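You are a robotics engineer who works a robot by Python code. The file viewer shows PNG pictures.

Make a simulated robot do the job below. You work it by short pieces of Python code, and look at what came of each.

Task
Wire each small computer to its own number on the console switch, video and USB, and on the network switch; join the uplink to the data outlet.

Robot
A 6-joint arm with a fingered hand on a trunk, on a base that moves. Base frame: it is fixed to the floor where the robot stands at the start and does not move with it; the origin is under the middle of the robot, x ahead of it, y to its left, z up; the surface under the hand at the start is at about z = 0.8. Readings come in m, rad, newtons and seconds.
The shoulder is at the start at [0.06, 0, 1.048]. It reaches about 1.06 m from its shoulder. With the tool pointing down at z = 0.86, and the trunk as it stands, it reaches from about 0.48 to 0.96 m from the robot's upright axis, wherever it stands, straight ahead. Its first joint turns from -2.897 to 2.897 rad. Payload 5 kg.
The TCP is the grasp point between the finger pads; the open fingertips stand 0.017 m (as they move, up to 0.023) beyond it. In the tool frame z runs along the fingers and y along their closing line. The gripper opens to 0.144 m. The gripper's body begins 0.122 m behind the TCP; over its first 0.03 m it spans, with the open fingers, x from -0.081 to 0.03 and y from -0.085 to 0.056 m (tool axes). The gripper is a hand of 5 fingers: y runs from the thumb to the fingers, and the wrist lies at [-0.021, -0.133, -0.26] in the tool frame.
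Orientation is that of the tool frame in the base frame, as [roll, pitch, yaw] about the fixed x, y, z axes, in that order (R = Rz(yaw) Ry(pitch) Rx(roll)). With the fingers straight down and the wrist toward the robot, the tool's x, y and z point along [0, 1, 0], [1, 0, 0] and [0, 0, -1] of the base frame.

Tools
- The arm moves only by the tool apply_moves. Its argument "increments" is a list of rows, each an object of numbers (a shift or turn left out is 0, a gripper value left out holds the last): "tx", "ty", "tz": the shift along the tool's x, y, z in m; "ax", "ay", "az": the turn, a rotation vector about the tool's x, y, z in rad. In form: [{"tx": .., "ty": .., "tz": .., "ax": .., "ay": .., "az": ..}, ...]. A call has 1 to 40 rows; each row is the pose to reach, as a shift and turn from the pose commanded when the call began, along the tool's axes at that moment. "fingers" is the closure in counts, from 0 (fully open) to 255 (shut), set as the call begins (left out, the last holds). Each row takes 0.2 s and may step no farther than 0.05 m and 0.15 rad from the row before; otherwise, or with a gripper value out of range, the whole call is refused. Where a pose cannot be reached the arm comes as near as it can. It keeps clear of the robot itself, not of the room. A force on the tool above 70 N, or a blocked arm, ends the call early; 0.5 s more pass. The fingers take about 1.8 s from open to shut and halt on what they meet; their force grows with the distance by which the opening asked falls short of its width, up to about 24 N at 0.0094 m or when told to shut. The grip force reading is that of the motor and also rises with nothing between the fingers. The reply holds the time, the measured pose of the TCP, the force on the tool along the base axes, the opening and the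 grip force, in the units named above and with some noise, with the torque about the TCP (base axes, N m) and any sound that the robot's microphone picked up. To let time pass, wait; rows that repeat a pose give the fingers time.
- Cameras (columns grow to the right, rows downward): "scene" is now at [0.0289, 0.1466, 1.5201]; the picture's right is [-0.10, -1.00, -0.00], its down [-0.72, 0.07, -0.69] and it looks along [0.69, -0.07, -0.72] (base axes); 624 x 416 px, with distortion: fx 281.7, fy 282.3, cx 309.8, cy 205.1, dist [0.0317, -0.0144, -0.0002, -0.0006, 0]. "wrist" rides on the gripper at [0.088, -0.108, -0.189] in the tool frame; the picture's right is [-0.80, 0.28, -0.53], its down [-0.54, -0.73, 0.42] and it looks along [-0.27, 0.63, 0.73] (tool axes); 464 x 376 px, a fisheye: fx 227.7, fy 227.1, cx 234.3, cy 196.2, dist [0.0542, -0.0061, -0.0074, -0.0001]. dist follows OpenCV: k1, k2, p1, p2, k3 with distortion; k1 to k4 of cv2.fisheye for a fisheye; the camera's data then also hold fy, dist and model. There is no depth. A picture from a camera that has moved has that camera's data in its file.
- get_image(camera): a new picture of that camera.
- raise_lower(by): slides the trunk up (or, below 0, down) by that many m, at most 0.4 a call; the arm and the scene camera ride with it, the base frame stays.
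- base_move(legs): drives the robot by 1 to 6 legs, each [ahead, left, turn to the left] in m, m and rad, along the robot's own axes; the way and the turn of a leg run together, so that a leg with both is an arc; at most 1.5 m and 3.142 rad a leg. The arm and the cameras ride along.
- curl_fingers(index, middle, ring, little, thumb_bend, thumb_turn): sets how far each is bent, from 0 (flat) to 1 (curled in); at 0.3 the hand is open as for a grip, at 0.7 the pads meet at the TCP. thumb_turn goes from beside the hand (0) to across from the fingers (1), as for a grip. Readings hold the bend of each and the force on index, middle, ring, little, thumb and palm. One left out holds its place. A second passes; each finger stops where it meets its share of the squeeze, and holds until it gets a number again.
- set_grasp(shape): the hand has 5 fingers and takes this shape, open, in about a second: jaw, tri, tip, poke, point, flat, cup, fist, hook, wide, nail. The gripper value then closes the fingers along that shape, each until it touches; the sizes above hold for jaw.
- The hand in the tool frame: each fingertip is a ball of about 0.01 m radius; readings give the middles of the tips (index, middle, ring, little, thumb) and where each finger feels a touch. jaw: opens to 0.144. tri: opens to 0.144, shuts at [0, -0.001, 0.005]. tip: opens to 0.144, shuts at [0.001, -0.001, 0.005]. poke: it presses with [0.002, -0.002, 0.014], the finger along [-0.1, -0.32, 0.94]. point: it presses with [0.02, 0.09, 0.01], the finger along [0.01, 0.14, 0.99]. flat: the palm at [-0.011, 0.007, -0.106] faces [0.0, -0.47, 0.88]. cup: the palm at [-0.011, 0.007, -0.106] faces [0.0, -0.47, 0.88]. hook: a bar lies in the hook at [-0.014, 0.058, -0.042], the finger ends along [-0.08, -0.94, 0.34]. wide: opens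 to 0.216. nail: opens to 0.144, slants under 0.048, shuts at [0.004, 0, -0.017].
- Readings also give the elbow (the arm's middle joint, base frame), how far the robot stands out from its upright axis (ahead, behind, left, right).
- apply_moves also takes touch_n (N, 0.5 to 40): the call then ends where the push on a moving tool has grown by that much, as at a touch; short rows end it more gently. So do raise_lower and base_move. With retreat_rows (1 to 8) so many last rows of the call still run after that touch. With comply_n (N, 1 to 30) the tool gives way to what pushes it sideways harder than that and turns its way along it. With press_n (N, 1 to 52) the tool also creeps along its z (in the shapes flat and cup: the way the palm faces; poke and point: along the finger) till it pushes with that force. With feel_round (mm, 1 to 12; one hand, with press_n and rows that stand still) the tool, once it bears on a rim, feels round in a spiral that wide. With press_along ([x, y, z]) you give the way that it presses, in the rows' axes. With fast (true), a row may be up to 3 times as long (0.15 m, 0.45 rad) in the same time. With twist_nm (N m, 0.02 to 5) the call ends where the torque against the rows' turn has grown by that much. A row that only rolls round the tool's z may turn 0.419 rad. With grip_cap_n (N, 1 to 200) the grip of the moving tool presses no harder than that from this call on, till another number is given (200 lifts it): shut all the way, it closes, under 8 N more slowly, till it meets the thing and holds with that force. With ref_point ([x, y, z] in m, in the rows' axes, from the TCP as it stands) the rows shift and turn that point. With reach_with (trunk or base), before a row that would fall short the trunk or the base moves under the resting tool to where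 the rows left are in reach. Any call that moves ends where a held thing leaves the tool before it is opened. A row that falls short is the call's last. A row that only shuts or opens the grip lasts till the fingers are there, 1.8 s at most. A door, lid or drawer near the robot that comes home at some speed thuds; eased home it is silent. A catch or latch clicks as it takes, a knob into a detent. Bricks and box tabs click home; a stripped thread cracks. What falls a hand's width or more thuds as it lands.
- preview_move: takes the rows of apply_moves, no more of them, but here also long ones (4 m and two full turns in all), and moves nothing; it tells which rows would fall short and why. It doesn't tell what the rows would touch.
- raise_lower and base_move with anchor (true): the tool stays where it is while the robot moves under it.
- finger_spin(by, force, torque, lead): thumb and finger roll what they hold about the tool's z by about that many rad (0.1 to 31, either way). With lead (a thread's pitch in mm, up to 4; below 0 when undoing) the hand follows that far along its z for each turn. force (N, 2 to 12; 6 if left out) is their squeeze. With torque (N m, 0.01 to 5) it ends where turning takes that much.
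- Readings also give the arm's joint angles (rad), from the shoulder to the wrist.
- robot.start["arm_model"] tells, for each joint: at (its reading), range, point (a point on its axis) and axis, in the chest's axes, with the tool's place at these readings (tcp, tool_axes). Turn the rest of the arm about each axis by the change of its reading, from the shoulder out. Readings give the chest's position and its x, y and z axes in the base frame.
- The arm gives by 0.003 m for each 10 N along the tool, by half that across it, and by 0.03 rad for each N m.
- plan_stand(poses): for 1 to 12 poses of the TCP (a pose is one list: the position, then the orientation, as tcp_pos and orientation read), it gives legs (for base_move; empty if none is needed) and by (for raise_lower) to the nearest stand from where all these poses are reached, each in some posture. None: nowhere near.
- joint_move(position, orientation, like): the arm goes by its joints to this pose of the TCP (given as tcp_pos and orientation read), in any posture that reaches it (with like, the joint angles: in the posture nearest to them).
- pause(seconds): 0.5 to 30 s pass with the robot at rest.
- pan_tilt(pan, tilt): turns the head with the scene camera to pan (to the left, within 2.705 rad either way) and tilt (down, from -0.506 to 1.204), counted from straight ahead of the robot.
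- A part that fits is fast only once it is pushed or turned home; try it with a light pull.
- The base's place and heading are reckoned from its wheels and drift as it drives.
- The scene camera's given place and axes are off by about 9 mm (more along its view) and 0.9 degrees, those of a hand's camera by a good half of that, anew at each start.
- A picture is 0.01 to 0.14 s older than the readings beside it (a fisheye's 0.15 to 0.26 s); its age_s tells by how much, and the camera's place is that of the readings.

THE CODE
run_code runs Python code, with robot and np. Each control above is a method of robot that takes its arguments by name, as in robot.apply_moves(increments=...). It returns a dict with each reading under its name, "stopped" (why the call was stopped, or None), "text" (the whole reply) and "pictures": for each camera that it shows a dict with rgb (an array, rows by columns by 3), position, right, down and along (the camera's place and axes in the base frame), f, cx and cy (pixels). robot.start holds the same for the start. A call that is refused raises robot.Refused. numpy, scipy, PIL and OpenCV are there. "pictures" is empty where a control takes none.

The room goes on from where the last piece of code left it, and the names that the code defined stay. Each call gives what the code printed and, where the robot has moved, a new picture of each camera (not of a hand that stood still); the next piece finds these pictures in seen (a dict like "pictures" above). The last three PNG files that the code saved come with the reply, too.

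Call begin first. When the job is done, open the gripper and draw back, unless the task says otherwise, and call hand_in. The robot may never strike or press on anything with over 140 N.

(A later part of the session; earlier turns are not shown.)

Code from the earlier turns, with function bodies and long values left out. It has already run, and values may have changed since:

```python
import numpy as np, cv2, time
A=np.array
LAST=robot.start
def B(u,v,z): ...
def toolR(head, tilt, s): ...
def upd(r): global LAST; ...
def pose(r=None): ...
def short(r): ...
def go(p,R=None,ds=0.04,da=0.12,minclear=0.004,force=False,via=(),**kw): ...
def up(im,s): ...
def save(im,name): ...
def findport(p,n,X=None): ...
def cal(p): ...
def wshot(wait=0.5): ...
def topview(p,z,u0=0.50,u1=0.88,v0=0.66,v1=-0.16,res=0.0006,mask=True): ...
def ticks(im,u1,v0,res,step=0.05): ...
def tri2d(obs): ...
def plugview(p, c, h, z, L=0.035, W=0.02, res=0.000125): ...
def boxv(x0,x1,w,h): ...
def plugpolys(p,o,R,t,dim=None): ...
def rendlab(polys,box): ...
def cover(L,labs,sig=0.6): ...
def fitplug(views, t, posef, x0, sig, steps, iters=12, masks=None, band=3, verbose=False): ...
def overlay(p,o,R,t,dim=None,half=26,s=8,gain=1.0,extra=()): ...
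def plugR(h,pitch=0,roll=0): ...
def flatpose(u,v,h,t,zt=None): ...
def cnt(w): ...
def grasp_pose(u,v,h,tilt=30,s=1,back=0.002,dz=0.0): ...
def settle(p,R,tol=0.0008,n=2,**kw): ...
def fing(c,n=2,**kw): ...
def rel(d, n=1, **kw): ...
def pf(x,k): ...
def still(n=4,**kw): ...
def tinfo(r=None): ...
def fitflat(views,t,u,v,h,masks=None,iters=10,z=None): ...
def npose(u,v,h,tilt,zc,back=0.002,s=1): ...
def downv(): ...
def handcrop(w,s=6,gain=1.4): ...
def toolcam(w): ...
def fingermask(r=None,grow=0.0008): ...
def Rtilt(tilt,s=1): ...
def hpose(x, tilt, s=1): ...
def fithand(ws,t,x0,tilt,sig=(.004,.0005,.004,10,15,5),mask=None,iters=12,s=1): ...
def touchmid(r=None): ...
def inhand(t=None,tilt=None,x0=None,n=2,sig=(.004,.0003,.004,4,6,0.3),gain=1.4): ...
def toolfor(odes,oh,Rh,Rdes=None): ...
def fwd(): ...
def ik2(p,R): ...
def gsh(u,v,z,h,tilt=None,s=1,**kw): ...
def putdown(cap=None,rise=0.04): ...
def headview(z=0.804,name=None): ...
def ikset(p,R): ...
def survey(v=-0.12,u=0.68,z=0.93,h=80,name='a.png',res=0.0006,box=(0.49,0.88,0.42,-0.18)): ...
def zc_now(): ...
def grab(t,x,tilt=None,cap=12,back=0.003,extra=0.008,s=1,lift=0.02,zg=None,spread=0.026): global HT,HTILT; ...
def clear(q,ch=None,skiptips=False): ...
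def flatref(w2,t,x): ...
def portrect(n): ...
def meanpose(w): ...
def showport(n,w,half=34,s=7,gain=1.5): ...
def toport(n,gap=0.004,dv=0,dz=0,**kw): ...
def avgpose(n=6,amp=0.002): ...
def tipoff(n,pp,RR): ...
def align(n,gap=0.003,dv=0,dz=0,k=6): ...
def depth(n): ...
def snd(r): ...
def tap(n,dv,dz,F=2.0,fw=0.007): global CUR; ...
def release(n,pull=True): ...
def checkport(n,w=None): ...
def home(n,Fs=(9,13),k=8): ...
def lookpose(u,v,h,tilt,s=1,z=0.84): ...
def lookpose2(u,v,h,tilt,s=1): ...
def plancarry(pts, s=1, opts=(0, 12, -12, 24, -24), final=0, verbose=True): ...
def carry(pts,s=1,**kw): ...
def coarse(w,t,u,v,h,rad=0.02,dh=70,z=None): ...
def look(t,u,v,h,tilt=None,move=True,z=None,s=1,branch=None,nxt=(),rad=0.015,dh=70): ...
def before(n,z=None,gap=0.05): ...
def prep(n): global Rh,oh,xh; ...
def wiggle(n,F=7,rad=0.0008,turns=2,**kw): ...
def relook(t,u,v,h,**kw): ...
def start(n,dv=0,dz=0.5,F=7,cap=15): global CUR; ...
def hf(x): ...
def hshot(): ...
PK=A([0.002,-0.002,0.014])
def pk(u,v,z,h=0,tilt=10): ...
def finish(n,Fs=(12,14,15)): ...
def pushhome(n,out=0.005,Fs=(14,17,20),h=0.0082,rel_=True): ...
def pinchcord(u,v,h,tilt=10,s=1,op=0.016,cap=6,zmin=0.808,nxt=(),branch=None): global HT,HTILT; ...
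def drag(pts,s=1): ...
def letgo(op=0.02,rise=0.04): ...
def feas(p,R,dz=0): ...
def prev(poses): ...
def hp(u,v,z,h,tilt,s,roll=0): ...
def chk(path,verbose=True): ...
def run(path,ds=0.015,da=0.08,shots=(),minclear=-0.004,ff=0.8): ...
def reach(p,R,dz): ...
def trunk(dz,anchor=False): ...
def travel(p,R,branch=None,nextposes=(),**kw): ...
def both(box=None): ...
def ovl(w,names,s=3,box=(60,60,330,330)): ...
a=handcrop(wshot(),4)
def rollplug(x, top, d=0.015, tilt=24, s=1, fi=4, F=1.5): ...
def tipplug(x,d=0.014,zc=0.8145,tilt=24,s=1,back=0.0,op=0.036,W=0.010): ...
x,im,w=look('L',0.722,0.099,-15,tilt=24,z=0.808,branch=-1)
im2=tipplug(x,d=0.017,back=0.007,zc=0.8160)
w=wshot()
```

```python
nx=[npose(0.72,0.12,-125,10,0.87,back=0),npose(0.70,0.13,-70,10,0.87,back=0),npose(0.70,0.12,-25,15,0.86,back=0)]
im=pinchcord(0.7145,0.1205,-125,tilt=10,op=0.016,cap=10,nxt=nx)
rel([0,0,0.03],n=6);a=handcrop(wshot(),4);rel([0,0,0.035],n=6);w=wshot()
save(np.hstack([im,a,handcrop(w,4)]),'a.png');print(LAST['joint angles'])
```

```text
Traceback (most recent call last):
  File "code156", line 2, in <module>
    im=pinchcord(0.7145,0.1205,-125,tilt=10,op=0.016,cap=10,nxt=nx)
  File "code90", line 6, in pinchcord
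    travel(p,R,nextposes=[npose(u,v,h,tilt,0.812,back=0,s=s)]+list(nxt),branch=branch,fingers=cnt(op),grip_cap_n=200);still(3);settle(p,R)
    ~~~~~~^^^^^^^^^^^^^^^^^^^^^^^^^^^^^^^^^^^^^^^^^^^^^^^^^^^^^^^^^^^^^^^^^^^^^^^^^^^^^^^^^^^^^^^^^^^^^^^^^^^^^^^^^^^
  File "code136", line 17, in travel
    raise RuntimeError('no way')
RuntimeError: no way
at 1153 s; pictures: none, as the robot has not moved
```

```python
for h in (-125,-100,-70,-45,-25):
    for tilt in (0,10,25):
        print(h,tilt,[(np.round(q,2).tolist(),round(clear(q,skiptips=True)[0],3),clear(q,skiptips=True)[1:]) for q in ikset(*npose(0.7145,0.1205,h,tilt,0.815,back=0))])
```

```text
-125 0 [([0.17, 0.88, 0.0, 1.25, -2.23, -1.96, 1.02], 0.018, ('rack', 9)), ([0.17, 0.88, 0.0, 1.25, -0.37, 1.96, 2.88], 0.018, ('rack', 9))]
-125 10 [([0.12, 0.95, 0.0, 1.15, -2.26, -2.09, 1.24], -0.001, ('rack', 9)), ([0.12, 0.95, 0.0, 1.15, -0.53, 2.09, 2.96], -0.001, ('rack', 9))]
-125 25 [([0.05, 1.09, 0.0, 0.95, -2.2, -2.37, 1.61], -0.034, ('rack', 9)), ([0.05, 1.09, 0.0, 0.95, -0.84, 2.37, 2.98], -0.034, ('rack', 9))]
-100 0 [([0.08, 0.89, 0.0, 1.22, -2.39, -2.05, 0.78], 0.014, ('rack', 9)), ([0.08, 0.89, 0.0, 1.22, -0.62, 2.05, 2.54], 0.014, ('rack', 9))]
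-100 10 [([0.02, 0.92, 0.0, 1.19, -2.47, -2.09, 0.94], 0.005, ('rack', 9)), ([0.02, 0.92, 0.0, 1.19, -0.74, 2.09, 2.67], 0.005, ('rack', 9))]
-100 25 [([-0.06, 1.0, 0.0, 1.12, -2.54, -2.2, 1.21], -0.009, ('rack', 9)), ([-0.06, 1.0, 0.0, 1.12, -0.96, 2.2, 2.8], -0.009, ('rack', 9))]
-70 0 [([-0.02, 0.84, 0.0, 1.32, -2.69, -1.95, 0.38], -0.004, ('rack', 8)), ([-0.02, 0.84, 0.0, 1.32, -0.82, 1.95, 2.24], -0.004, ('rack', 8))]
-70 10 [([-0.08, 0.82, 0.0, 1.38, -2.83, -1.88, 0.5], 0.012, ('rack', 8)), ([-0.08, 0.82, 0.0, 1.38, -0.89, 1.88, 2.44], 0.012, ('rack', 8))]
-70 25 [([-0.17, 0.83, 0.0, 1.44, -1.03, 1.84, 2.72], 0.029, ('rack', 8))]
-45 0 [([-0.09, 0.74, 0.0, 1.5, -0.92, 1.74, 2.09], -0.008, ('rack', 8))]
-45 10 [([-0.14, 0.69, 0.0, 1.6, -0.98, 1.61, 2.33], 0.016, ('rack', 8))]
-45 25 [([-0.23, 0.67, 0.0, 1.73, -1.11, 1.5, 2.7], 0.032, ('table', 1))]
-25 0 [([-0.13, 0.65, 0.0, 1.66, -0.99, 1.51, 2.0], 0.002, ('rack', 8))]
-25 10 [([-0.17, 0.59, 0.0, 1.79, 2.86, -1.37, -0.1], 0.032, ('rack', 8)), ([-0.17, 0.59, 0.0, 1.79, -1.06, 1.37, 2.27], 0.032, ('rack', 8))]
-25 25 [([-0.24, 0.54, 0.0, 1.96, 2.58, -1.23, 0.25], 0.032, ('table', 1)), ([-0.24, 0.54, 0.0, 1.95, -1.24, 1.23, 2.71], 0.032, ('table', 1))]
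at 1153 s; pictures: none, as the robot has not moved
```

```python
nx=[npose(0.70,0.125,-125,1,0.87,back=0),npose(0.68,0.13,-90,8,0.87,back=0),npose(0.68,0.12,-25,15,0.86,back=0)]
im=pinchcord(0.7145,0.1205,-125,tilt=1,op=0.016,cap=10,nxt=nx)
rel([-0.005,0,0.03],n=6);a=handcrop(wshot(),4);rel([-0.005,0,0.035],n=6);w=wshot()
save(np.hstack([im,a,handcrop(w,4)]),'a.png');print(LAST['joint angles'])
```

```text
jmove B[0.6656 0.1236 1.0235] F[-0.8 -0.7 -0.9] w0.0170 ff0.0 st=None  [0.176, 0.517, 0.0, 1.276, -0.73, 2.522, 2.616]
down zc 0.8116 ff[2.6, 0.1, 0.0, 0.0, 0.0, 0.0] tipI[0.0043, 0.0177, -0.0144] tipT[0.0032, -0.0201, -0.0178] touchI[0.0091, 0.0137, -0.0039] touchTNone
shut B[0.7173 0.1224 0.7952] F[-0.2 -0.1  1.6] w0.0000 ff10.2 st=None  ff[1.7, 0.0, 0.0, 0.0, 0.0, 0.1] tipI[0.0064, 0.0079, -0.0148] tipT[0.0041, -0.0099, -0.0168] touchI[0.0108, 0.0005, -0.0048] touchTNone
[0.168, 0.78, 0.0, 1.265, -0.45, 2.094, 2.852]
at 1178 s; pictures: scene, wrist, a.png
```

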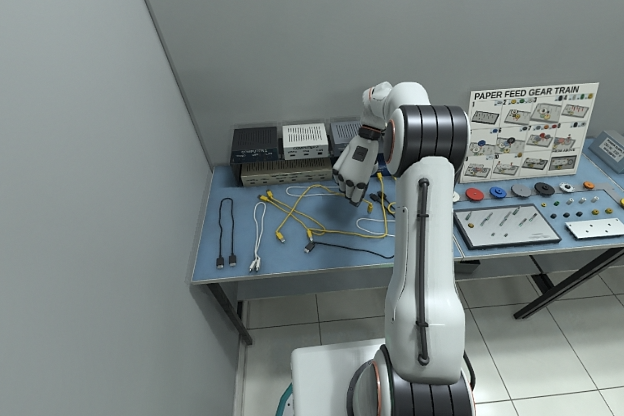

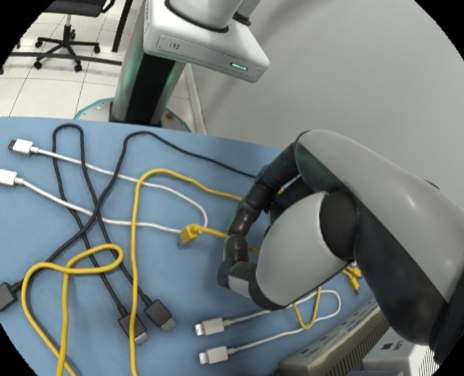

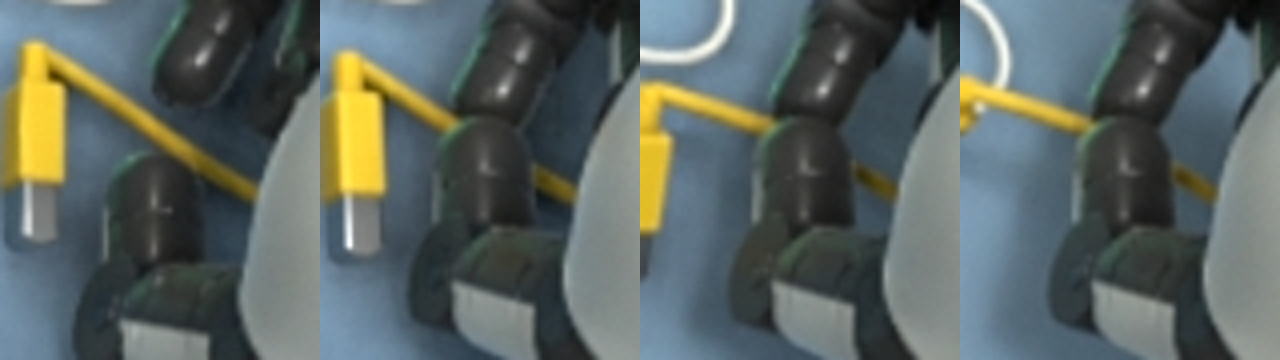

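```python
def hc2(w,s=6,gain=1.2): return np.clip(up(w['rgb'][200:280,165:255],s).astype(float)*gain,0,255).astype(np.uint8)
a=hc2(w)
for p,R in [npose(0.68,0.135,-90,8,0.88,back=0),npose(0.675,0.13,-25,12,0.88,back=0)]: go(p,R,ds=0.01,da=0.06)
robot.pause(seconds=1.5);still(1);w=wshot();h=hshot()
save(np.hstack([a,hc2(w)]),'a.png');save(both(),'b.png')
```

```text
at 1188 s; pictures: scene, wrist, a.png, b.png
```

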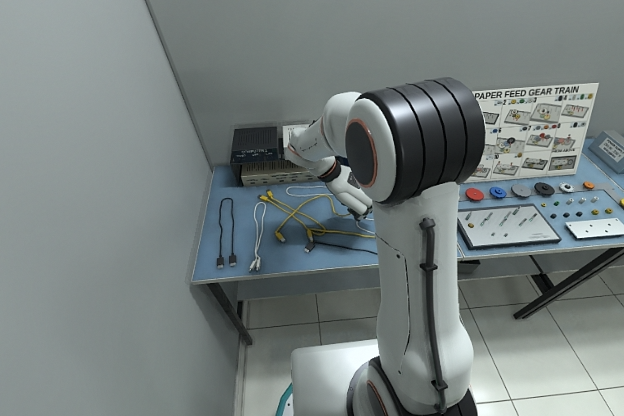

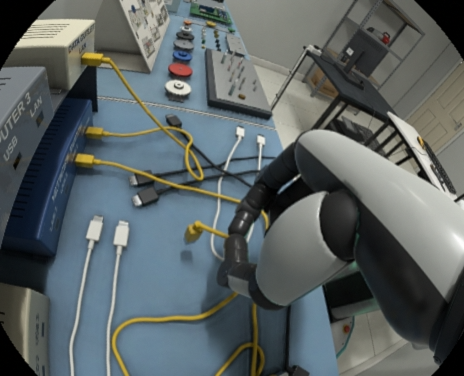

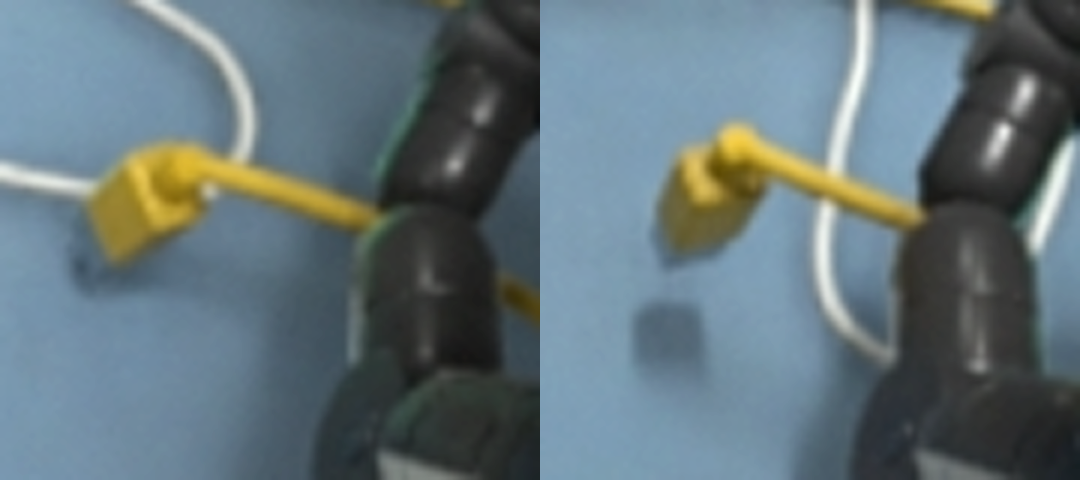

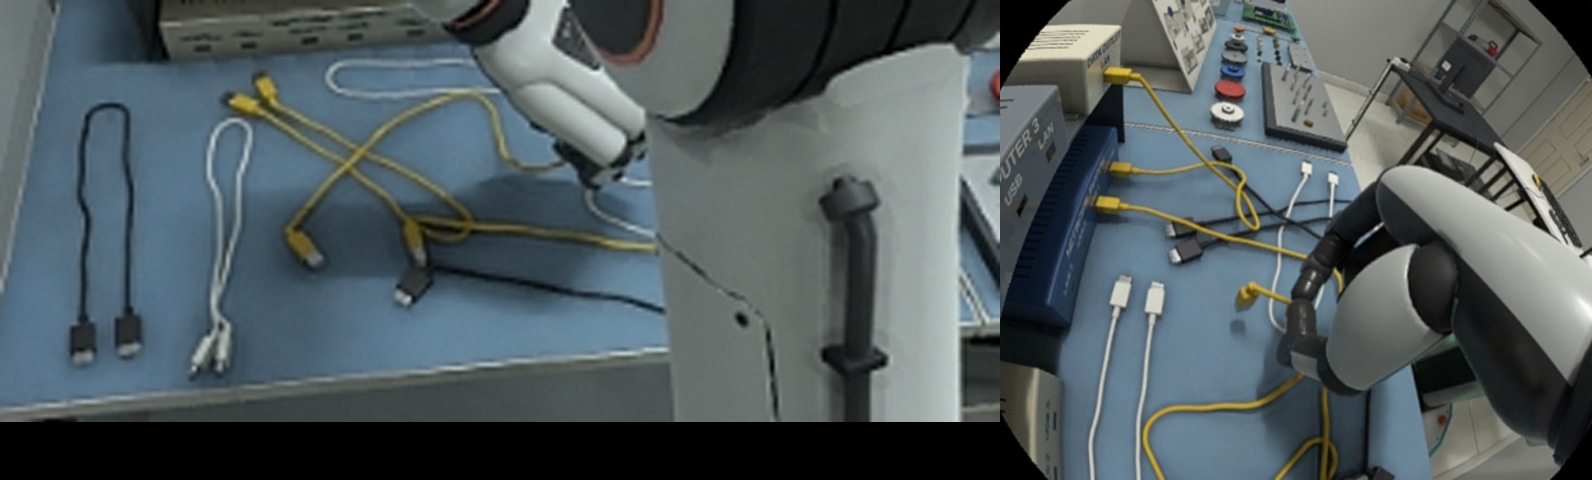

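```python
HTILT=12
gsh(0.727,0.170,0.88,-25,ds=0.008);robot.pause(seconds=1);still(1);ims=[hc2(wshot(),4)]
d=A([np.cos(np.radians(205)),np.sin(np.radians(205))])
for k,(s_,z) in enumerate([(0,0.852),(0.008,0.846),(0.022,0.838),(0.036,0.826),(0.043,0.814)]):
    gsh(0.727+d[0]*s_,0.170+d[1]*s_,z,-25,ds=0.004,minclear=-0.006);ims.append(hc2(wshot(),4))
save(np.vstack([np.hstack(ims[:3]),np.hstack(ims[3:])]),'a.png')
```

```text
at 1201 s; pictures: scene, wrist, a.png
```

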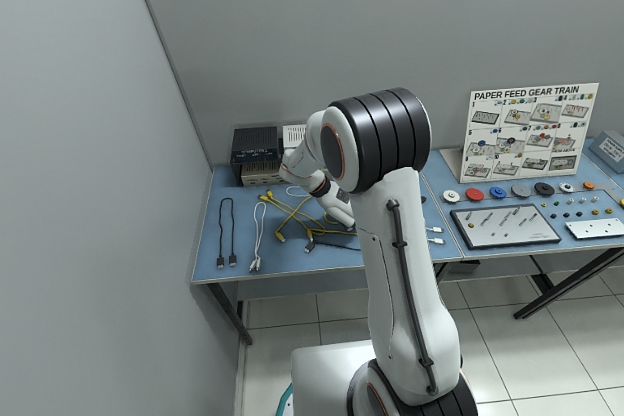

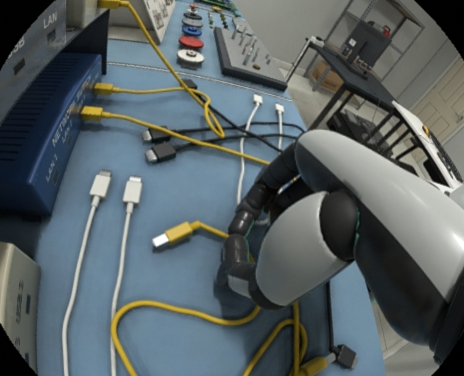

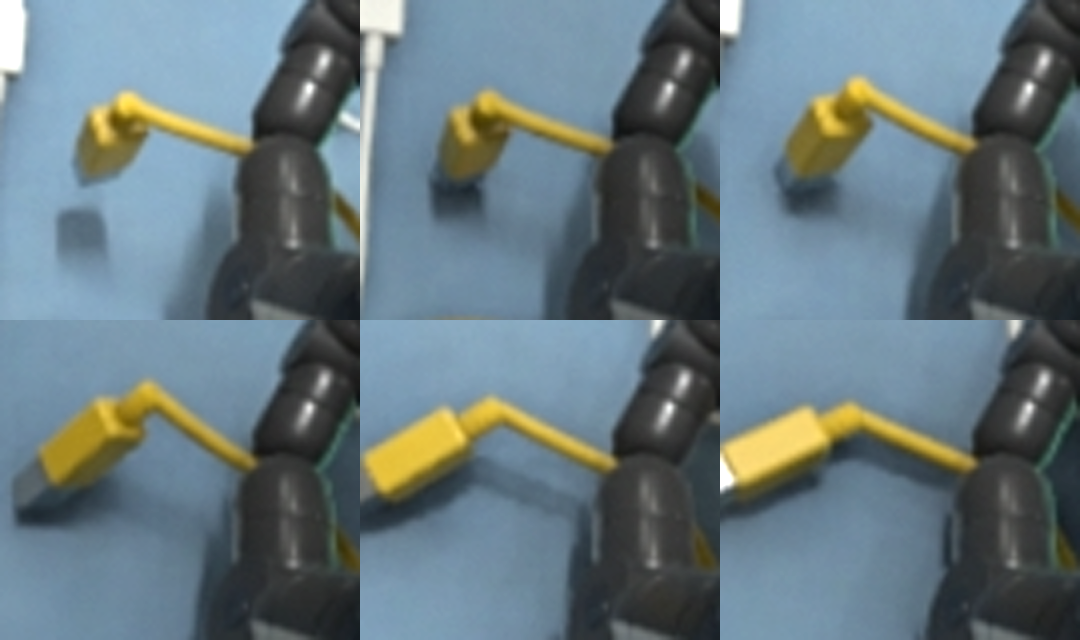

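```python
r=rel([0,0,-0.005],n=3,touch_n=2);letgo(0.014,0.04);w=wshot()
save(hc2(w),'a.png');save(ticks(topview(w,0.805,0.62,0.86,0.36,0.0,0.0004),0.86,0.36,0.0004),'b.png')
```

```text
at 1206 s; pictures: scene, wrist, a.png, b.png
```

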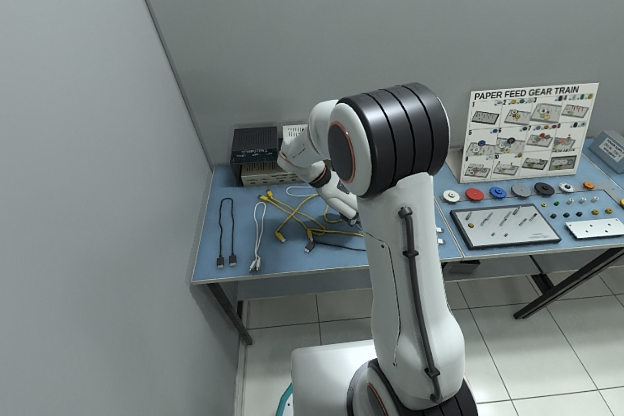

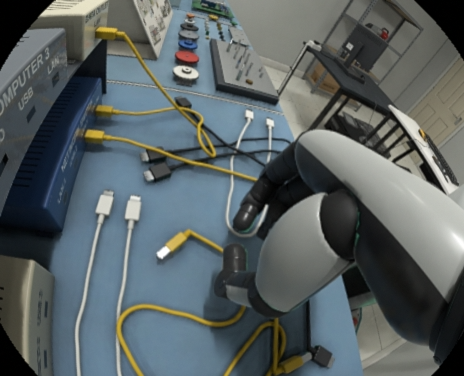

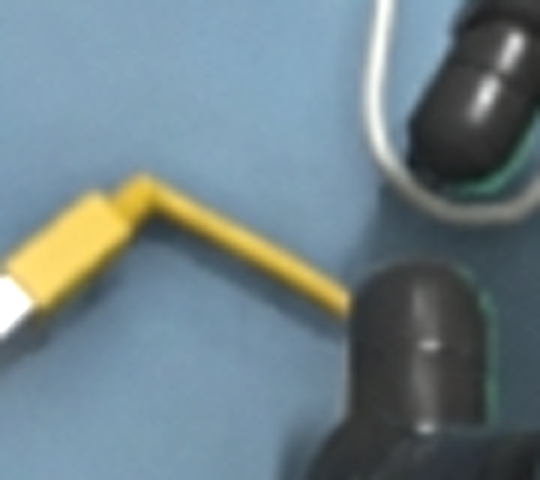

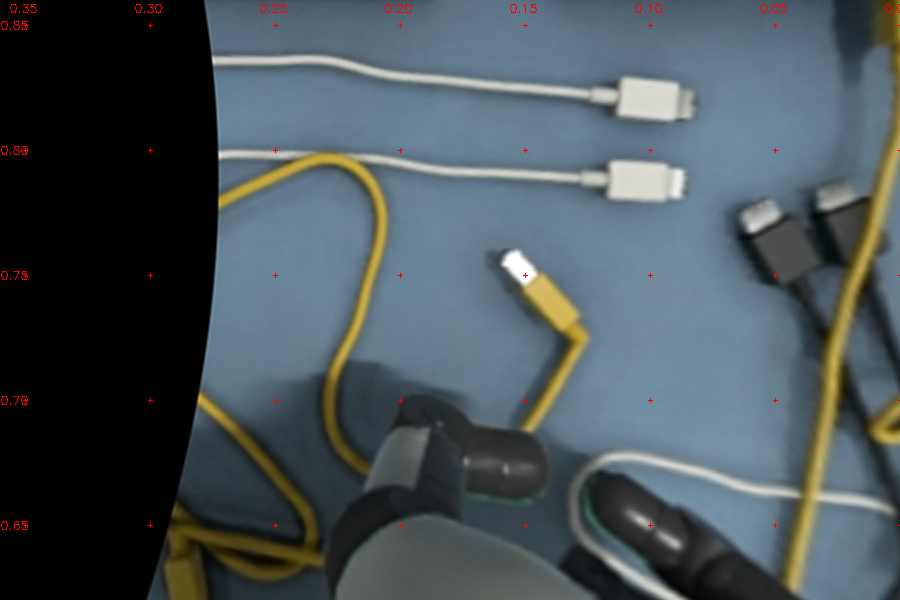

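```python
def thumbon(u,v,h,tilt=20,F=2,off=0.0,s=1,fi=4):
    R=toolR(h,tilt,s);tip=A(LAST['fingertips'][fi]);e=-plugR(h)[:,1]
    p=B(u,v,0.826)-R@tip+e*off
    go(p+[0,0,0.02],R);go(p,R);settle(p,R)
    r=still(12,press_n=F,press_along=downv());print('on z %.4f'%(pose()[0]+pose()[1]@tip)[2],short(r),tinfo())
def slide(h,d,F=2,N=6):
    t=pose()[1].T@(-plugR(h)[:,1])*d
    r=upd(robot.apply_moves(increments=[dict(tx=float(t[0]*k/N),ty=float(t[1]*k/N),tz=float(t[2]*k/N)) for k in list(range(1,N+1))+[N]],press_n=F,press_along=downv()))
    print('slide',short(r),tinfo())
def hc3(w,s=4,gain=1.2): return np.clip(up(w['rgb'][205:300,150:260],s).astype(float)*gain,0,255).astype(np.uint8)
fing(cnt(0.036),n=4)
thumbon(0.7005,0.142,-30,off=-0.002);ims=[hc3(wshot())]
for k in range(2):
    slide(-30,0.007);ims.append(hc3(wshot()))
save(np.hstack(ims),'a.png')
```

```text
on z 0.8186 B[0.6893 0.1153 0.8012] F[-0.4 -0.5 -0.4] w0.0330 ff0.0 st=None  ff[0.0, 0.0, 0.0, 0.1, 0.1, 0.0] tipI[0.0031, 0.028, -0.0156] tipT[0.0034, -0.0298, -0.0173] touchINone touchTNone
slide B[0.685  0.1097 0.7976] F[0.4 0.5 0.6] w0.0358 ff0.1 st=None  ff[0.1, 0.0, 0.0, 0.0, 0.0, 0.0] tipI[0.0031, 0.028, -0.0156] tipT[0.0025, -0.03, -0.0173] touchINone touchTNone
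slide B[0.6823 0.1051 0.7973] F[0.4 0.4 0.5] w0.0359 ff0.0 st=None  ff[0.1, 0.0, 0.0, 0.0, 0.1, 0.0] tipI[0.0031, 0.028, -0.0156] tipT[0.002, -0.0287, -0.0181] touchINone touchTNone
at 1217 s; pictures: scene, wrist, a.png
```

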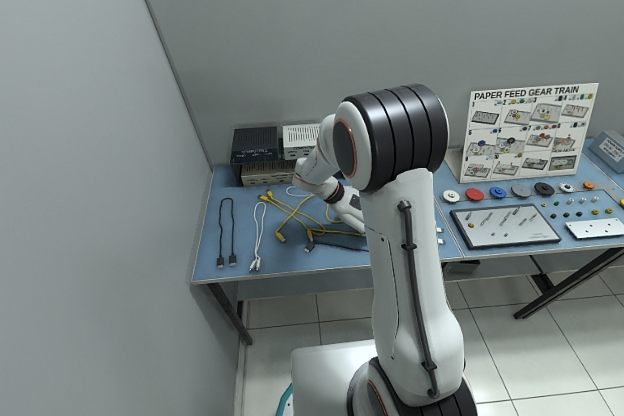

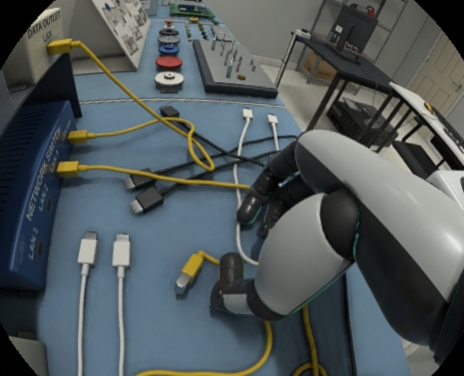

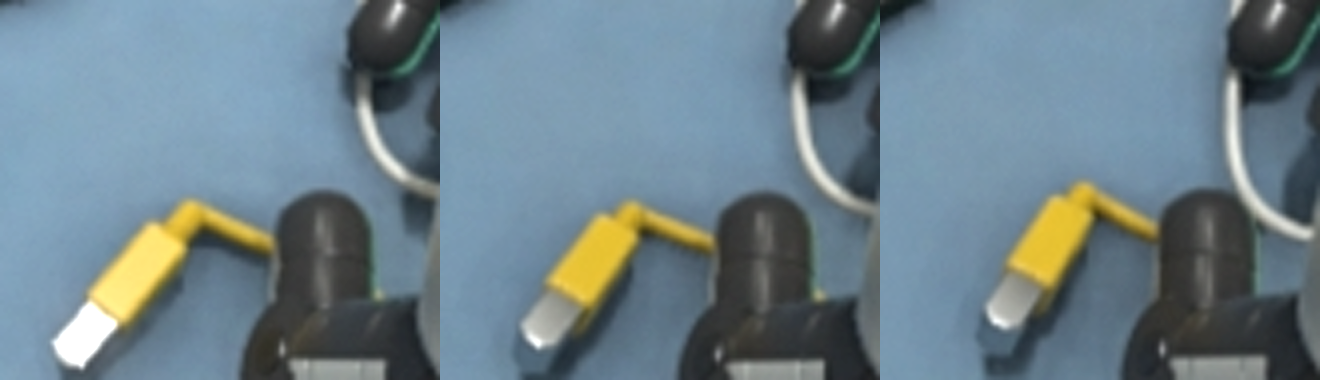

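```python
ims=[]
slide(-30,0.007,F=3);ims.append(hc3(wshot()))
slide(-30,0.007,F=3);ims.append(hc3(wshot()))
rel([0,0,0.02],n=8);ims.append(hc3(wshot()))
save(np.hstack(ims),'a.png')
```

```text
slide B[0.6788 0.098  0.7982] F[1.1 2.9 2.7] w0.0366 ff0.2 st=None  ff[0.1, 0.1, 0.0, 0.1, 0.0, 0.0] tipI[0.0031, 0.028, -0.0156] tipT[0.0033, -0.0298, -0.0163] touchINone touchTNone
slide B[0.6747 0.0917 0.7978] F[0.6 2.6 2.7] w0.0361 ff0.1 st=None  ff[0.0, 0.1, 0.0, 0.1, 0.1, 0.1] tipI[0.0031, 0.028, -0.0156] tipT[0.0032, -0.0299, -0.0184] touchINone touchTNone
at 1224 s; pictures: scene, wrist, a.png
```

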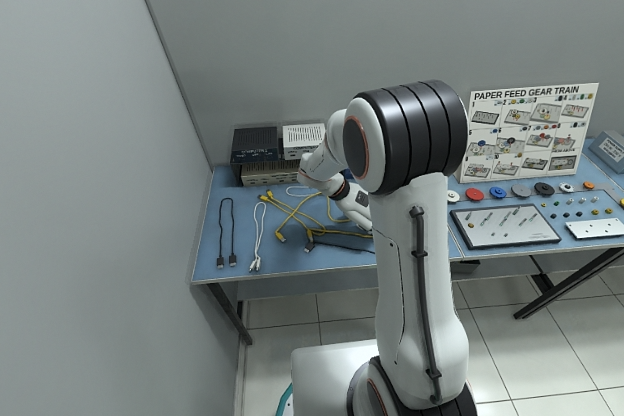

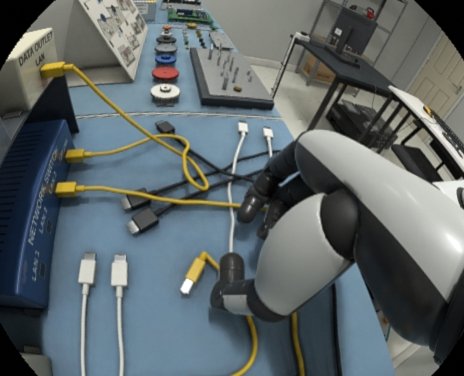

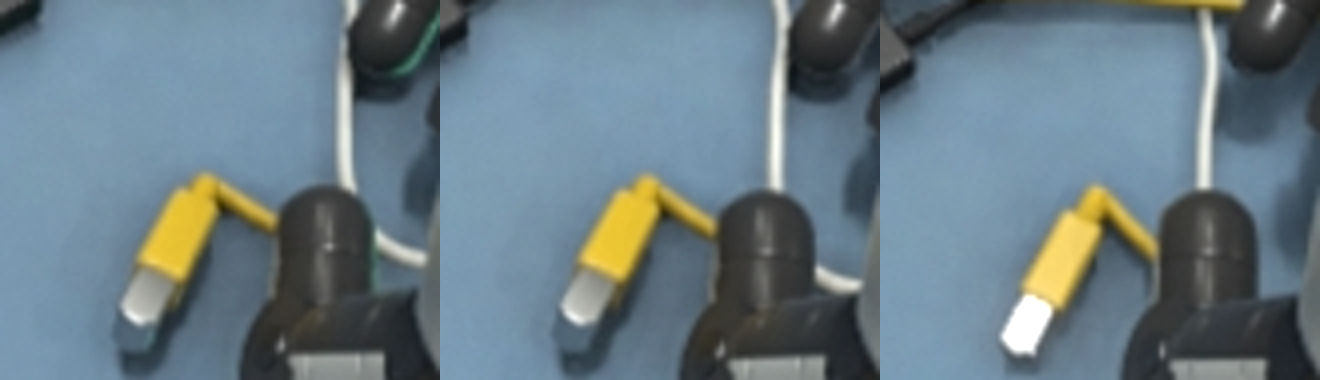

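```python
rel([-0.01,-0.03,0.04],n=3);w=wshot()
save(ticks(topview(w,0.804,0.63,0.80,0.28,0.04,0.00025),0.80,0.28,0.00025,step=0.02),'a.png');print(PK)
```

```text
[ 0.002 -0.002  0.014]
at 1226 s; pictures: scene, wrist, a.png
```

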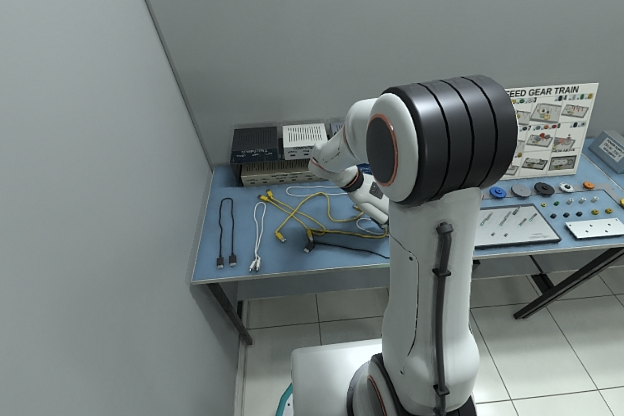

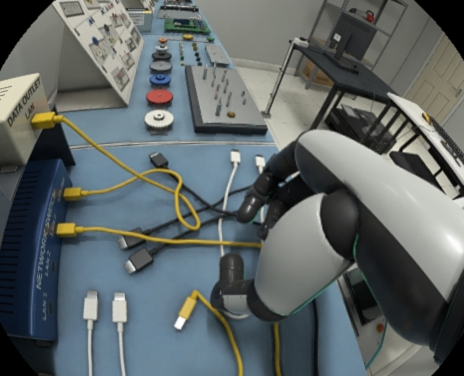

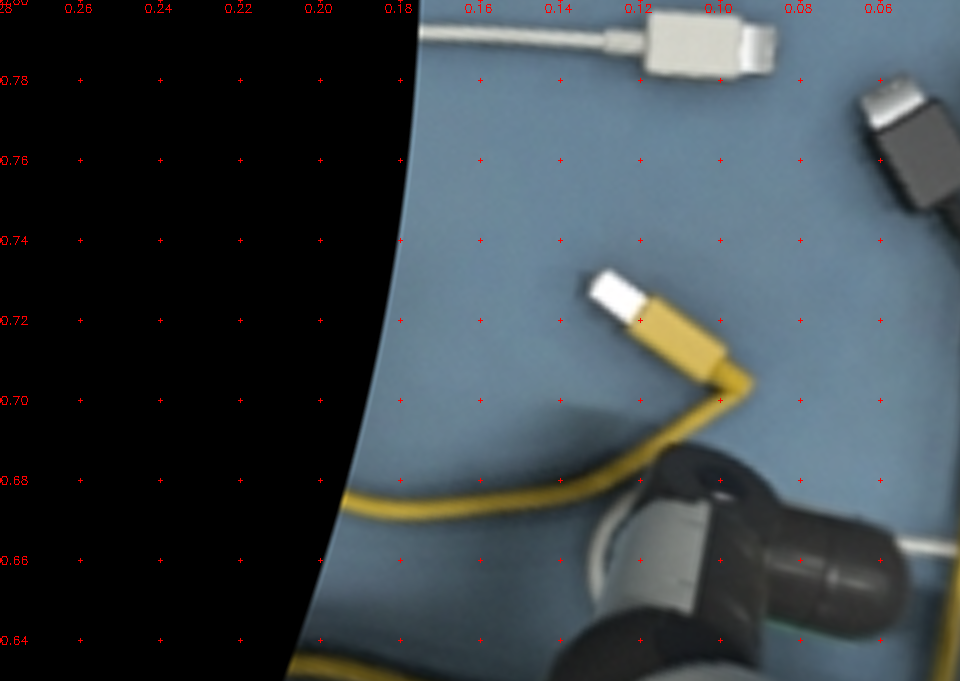

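```python
upd(robot.set_grasp(shape='poke'));print(LAST['fingertips'])
def pkon(u,v,ztop,h=-10,tilt=15,F=2.5):
    R=toolR(h,tilt,1);tip=A(LAST['fingertips'][0])
    p=B(u,v,ztop+0.010+0.006)-R@tip
    go(p+[0,0,0.02],R);go(p,R);settle(p,R)
    r=still(10,press_n=F,press_along=downv());print('on z %.4f'%(pose()[0]+pose()[1]@tip)[2],short(r),tinfo())
def pkslide(hd,d,F=2.5,N=8):
    t=pose()[1].T@(plugR(hd)[:,0])*d
    r=upd(robot.apply_moves(increments=[dict(tx=float(t[0]*k/N),ty=float(t[1]*k/N),tz=float(t[2]*k/N)) for k in list(range(1,N+1))+[N,N]],press_n=F,press_along=downv()))
    print('slide z %.4f'%(pose()[0]+pose()[1]@A(LAST['fingertips'][0]))[2],short(r),tinfo())
def hc4(w,s=4,gain=1.2): return np.clip(up(w['rgb'][195:285,185:285],s).astype(float)*gain,0,255).astype(np.uint8)
pkon(0.7125,0.1125,0.8137);ims=[hc4(wshot())]
pkslide(-32,0.007);ims.append(hc4(wshot()))
pkslide(-32,0.007);ims.append(hc4(wshot()))
rel([0,0,0.01],n=8);rel([-0.02,-0.01,0.015],n=3);ims.append(hc4(wshot()))
save(np.hstack(ims),'a.png')
```

```text
[[0.0021, 0.0094, 0.0073], [-0.0134, -0.0054, -0.0599], [-0.0357, -0.0109, -0.0733], [-0.0542, -0.0134, -0.0803], [0.013, -0.0015, -0.0554]]
on z 0.8213 B[0.7115 0.1223 0.8278] F[-1.1 -0.7  4.3] w0.0000 ff0.0 st=None  ff[5.0, 0.0, 0.1, 0.0, 0.0, 0.1] tipI[0.0027, 0.0014, 0.0035] tipT[0.0092, -0.0038, -0.0578] touchI[0.0003, 0.0043, 0.0153] touchTNone
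slide z 0.8262 B[0.717  0.119  0.8297] F[-0.1  0.9  2.9] w0.0000 ff0.0 st=None  ff[2.8, 0.0, 0.0, 0.0, 0.0, 0.1] tipI[0.0026, 0.0016, 0.0043] tipT[0.0088, -0.0051, -0.0577] touchI[-0.0047, 0.0048, 0.0137] touchTNone
slide z 0.8250 B[0.7224 0.1147 0.8283] F[-0.5 -0.   1.2] w0.0000 ff0.0 st=None  ff[1.2, 0.0, 0.0, 0.0, 0.0, 0.0] tipI[0.0042, -0.0027, 0.0046] tipT[0.0088, -0.0051, -0.0577] touchI[-0.0042, 0.0017, 0.0152] touchTNone
at 1241 s; pictures: scene, wrist, a.png
```

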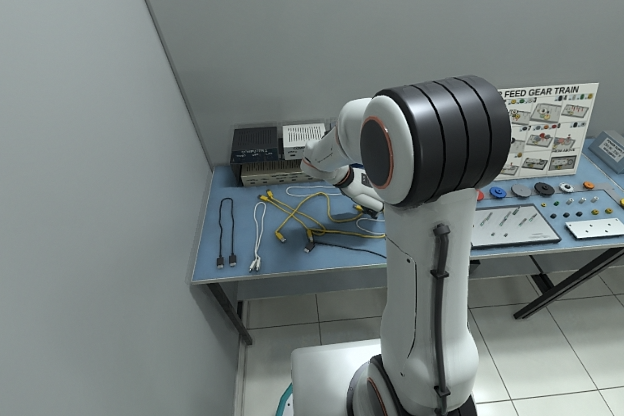

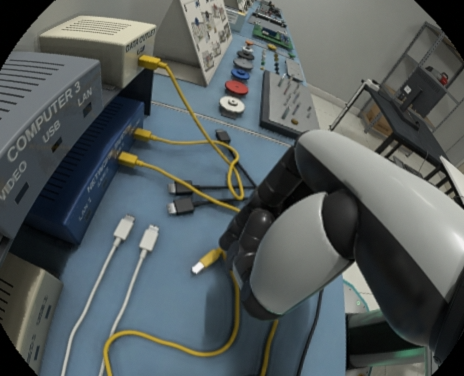

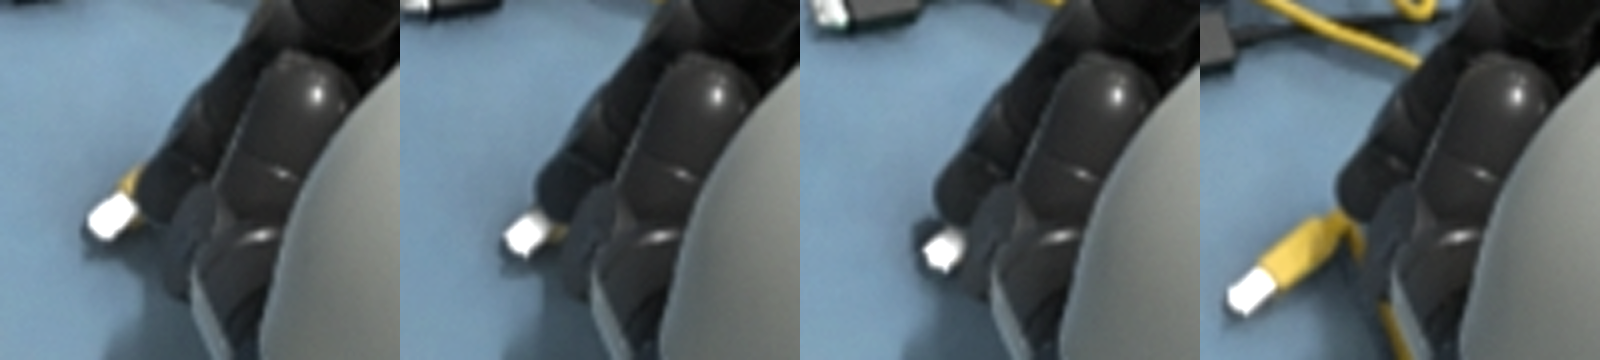

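```python
rel([-0.01,-0.01,0.02],n=2);w=wshot();print(LAST['fingertips'][0])
c,sc=coarse(w,'L',0.715,0.112,50,0.015,40,0.808);x,(o,Rp)=fitflat([w],'L',*c,z=0.808);print(c,sc,x)
save(ticks(topview(w,0.8137,0.63,0.80,0.24,0.04,0.00025),0.80,0.24,0.00025,step=0.02),'a.png');save(overlay(w,o,Rp,'L',gain=1.2),'b.png')
```

```text
[0.0028, 0.0009, 0.0046]
(0.7165, 0.11050000000000001, np.int64(54)) 0.7440264430432033 [ 0.7173  0.1105 53.5402]
at 1242 s; pictures: scene, wrist, a.png, b.png
```

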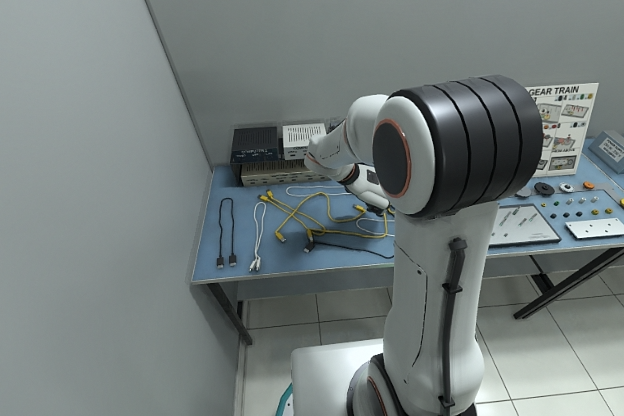

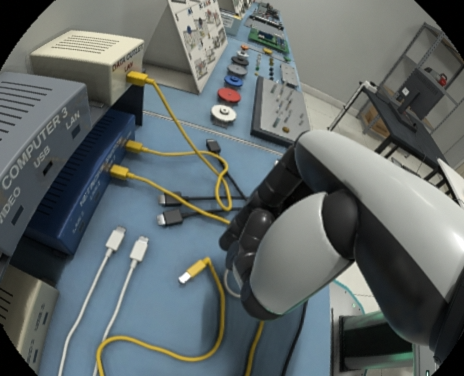

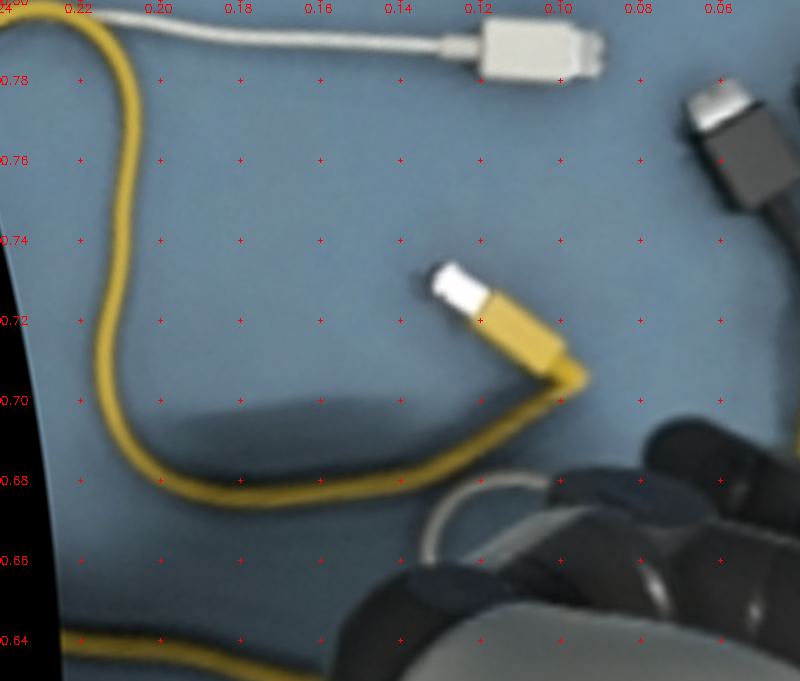

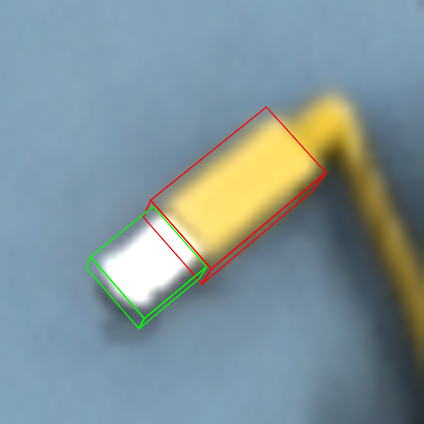

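```python
pkon(0.7160,0.1112,0.8137,F=2);ims=[hc4(wshot())]
pkslide(-36,0.011,F=2);ims.append(hc4(wshot()))
pkslide(-36,0.011,F=2);ims.append(hc4(wshot()))
rel([0,0,0.012],n=12);rel([-0.02,-0.015,0.015],n=3);w=wshot();ims.append(hc4(w))
save(np.hstack(ims),'a.png')
```

```text
on z 0.8252 B[0.7123 0.1135 0.8289] F[-0.8 -0.2  2.3] w0.0000 ff0.0 st=None  ff[2.4, 0.0, 0.0, 0.1, 0.1, 0.1] tipI[0.004, -0.0009, 0.0037] tipT[0.0088, -0.0051, -0.0577] touchI[-0.0043, 0.0017, 0.014] touchTNone
slide z 0.8262 B[0.7223 0.1049 0.8301] F[-0.2 -0.8  0.7] w0.0000 ff0.0 st=None  ff[1.2, 0.1, 0.0, 0.0, 0.1, 0.0] tipI[0.0029, 0.0019, 0.0048] tipT[0.0088, -0.0051, -0.0577] touchI[-0.0054, 0.0046, 0.015] touchTNone
slide z 0.8194 B[0.7303 0.1004 0.8239] F[-0.7 -1.   0.2] w0.0000 ff0.1 st=None  ff[0.0, 0.1, 0.1, 0.1, 0.0, 0.1] tipI[0.0027, 0.0007, 0.0054] tipT[0.0088, -0.0051, -0.0577] touchINone touchTNone
at 1257 s; pictures: scene, wrist, a.png
```

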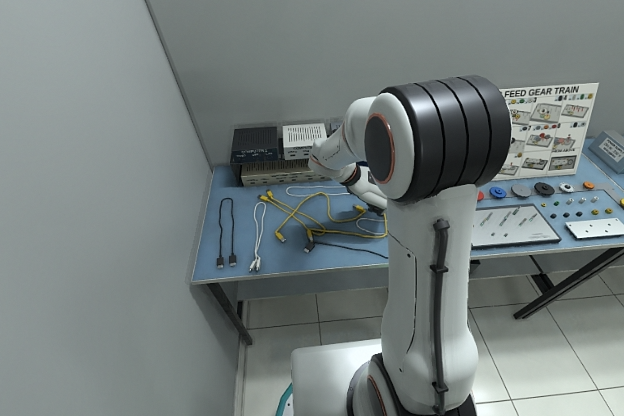

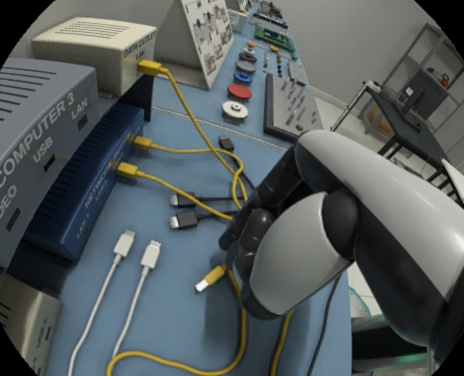

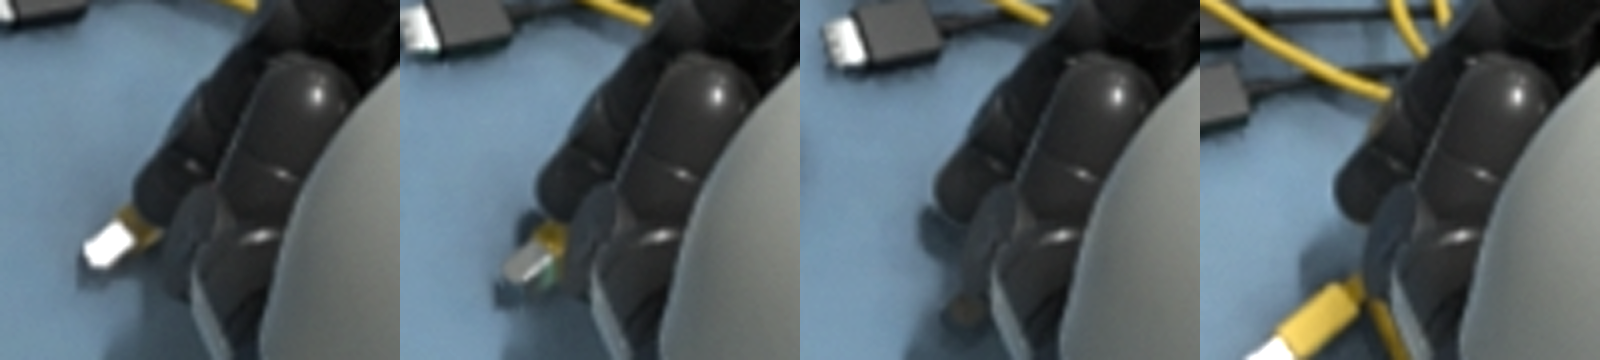

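```python
rel([0,0,0.02],n=2);upd(robot.set_grasp(shape='nail'));fing(cnt(0.036),n=8)
x,im,w=look('L',0.717,0.11,54,tilt=15,z=0.808)
def sidegrab(x,tilt=15,s=1,zc=0.8165,W=0.010,cap=8,back=0.002):
    global HT,HTILT
    HT='L';HTILT=tilt
    p,R=npose(*x,tilt,0.83,back=back,s=s);go(p,R,fingers=cnt(W+0.009),grip_cap_n=200);settle(p,R)
    r=rel([0,0,-(zc_now()-zc)],n=7,touch_n=2.5);print(zc_now(),tinfo())
    r=still(7,fingers=255,grip_cap_n=cap);print(short(r),tinfo());rel([0,0,0.02],n=4)
save(im,'b.png');sidegrab(x)
a=handcrop(wshot(),4);print(LAST['joint angles'])
```

```text
jmove B[0.6947 0.0995 0.8833] F[-0.4 -0.2  0.4] w0.0364 ff0.1 st=None  [0.185, 0.028, 0.0, 2.354, 2.334, -0.122, -1.752]
Traceback (most recent call last):
  File "code64", line 20, in look
    if move: travel(*lookpose(u,v,h,tilt,s),branch=branch,nextposes=[npose(u,v,h,tilt,0.813,s=s)]+list(nxt),fingers=cnt(0.036))
             ~~~~~~^^^^^^^^^^^^^^^^^^^^^^^^^^^^^^^^^^^^^^^^^^^^^^^^^^^^^^^^^^^^^^^^^^^^^^^^^^^^^^^^^^^^^^^^^^^^^^^^^^^^^^^^^^^^
  File "code136", line 3, in travel
    try: return travel0(p,R,branch=branch,nextposes=nextposes,**kw)
                ~~~~~~~^^^^^^^^^^^^^^^^^^^^^^^^^^^^^^^^^^^^^^^^^^^^
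  File "code42", line 38, in travel
    return go(p,R,**kw)
  File "code7", line 56, in go
    if not force and (not ok or w[0]<minclear or mj>0.8): raise RuntimeError('path %s %s %.2f'%(ok,w,mj))
                                                          ^^^^^^^^^^^^^^^^^^^^^^^^^^^^^^^^^^^^^^^^^^^^^^^
RuntimeError: path True (0.05962664346352122, 'table', 1) 0.92
at 1270 s; pictures: scene, wrist
```

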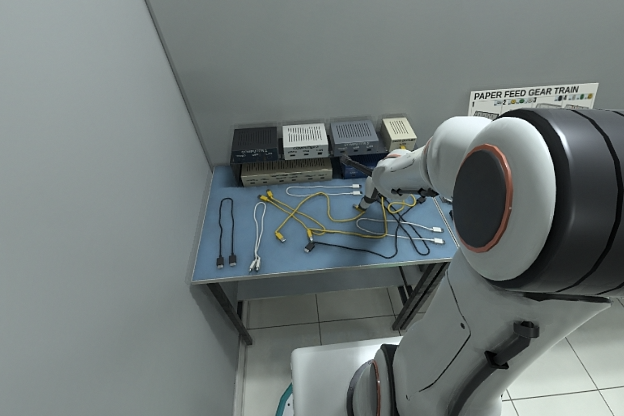

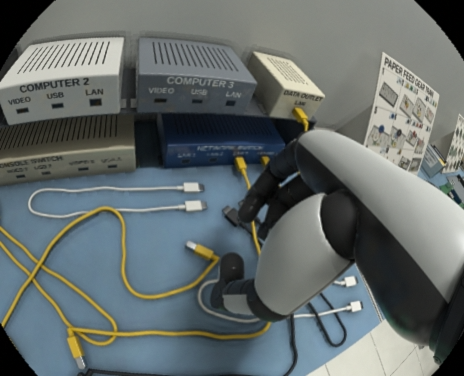

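```python
def sidegrab(x,tilt=15,s=1,zc=0.8165,W=0.010,cap=8,back=0.002):
    global HT,HTILT
    HT='L';HTILT=tilt
    p,R=npose(*x,tilt,0.83,back=back,s=s);go(p,R,fingers=cnt(W+0.009),grip_cap_n=200,da=0.04);settle(p,R)
    r=rel([0,0,-(zc_now()-zc)],n=7,touch_n=2.5);print(zc_now(),tinfo())
    r=still(7,fingers=255,grip_cap_n=cap);print(short(r),tinfo());rel([0,0,0.02],n=4)
x,im,w=look('L',0.717,0.11,45,tilt=26,z=0.808,branch=-1)
save(im,'b.png');sidegrab([x[0],x[1],x[2]-3],tilt=26)
a=handcrop(wshot(),4);print(LAST['joint angles'])
ok=carry([(0.74,0.11,0.84,20),(0.76,0.125,0.835,-25)]);putdown(rise=0.03);w=wshot()
save(ticks(topview(w,0.806,0.63,0.82,0.28,0.04,0.00025),0.82,0.28,0.00025,step=0.02),'a.png')
```

```text
jmove B[0.6967 0.1067 0.9437] F[0.1 0.1 0.7] w0.0364 ff0.1 st=None  [0.197, -0.126, 0.0, 2.396, 2.686, -0.134, -1.881]
Traceback (most recent call last):
  File "code64", line 20, in look
    if move: travel(*lookpose(u,v,h,tilt,s),branch=branch,nextposes=[npose(u,v,h,tilt,0.813,s=s)]+list(nxt),fingers=cnt(0.036))
             ~~~~~~^^^^^^^^^^^^^^^^^^^^^^^^^^^^^^^^^^^^^^^^^^^^^^^^^^^^^^^^^^^^^^^^^^^^^^^^^^^^^^^^^^^^^^^^^^^^^^^^^^^^^^^^^^^^
  File "code136", line 3, in travel
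    try: return travel0(p,R,branch=branch,nextposes=nextposes,**kw)
                ~~~~~~~^^^^^^^^^^^^^^^^^^^^^^^^^^^^^^^^^^^^^^^^^^^^
  File "code42", line 38, in travel
    return go(p,R,**kw)
  File "code7", line 56, in go
    if not force and (not ok or w[0]<minclear or mj>0.8): raise RuntimeError('path %s %s %.2f'%(ok,w,mj))
                                                          ^^^^^^^^^^^^^^^^^^^^^^^^^^^^^^^^^^^^^^^^^^^^^^^
RuntimeError: path True (0.05700404971940156, 'table', 1) 1.19
at 1271 s; pictures: scene, wrist
```

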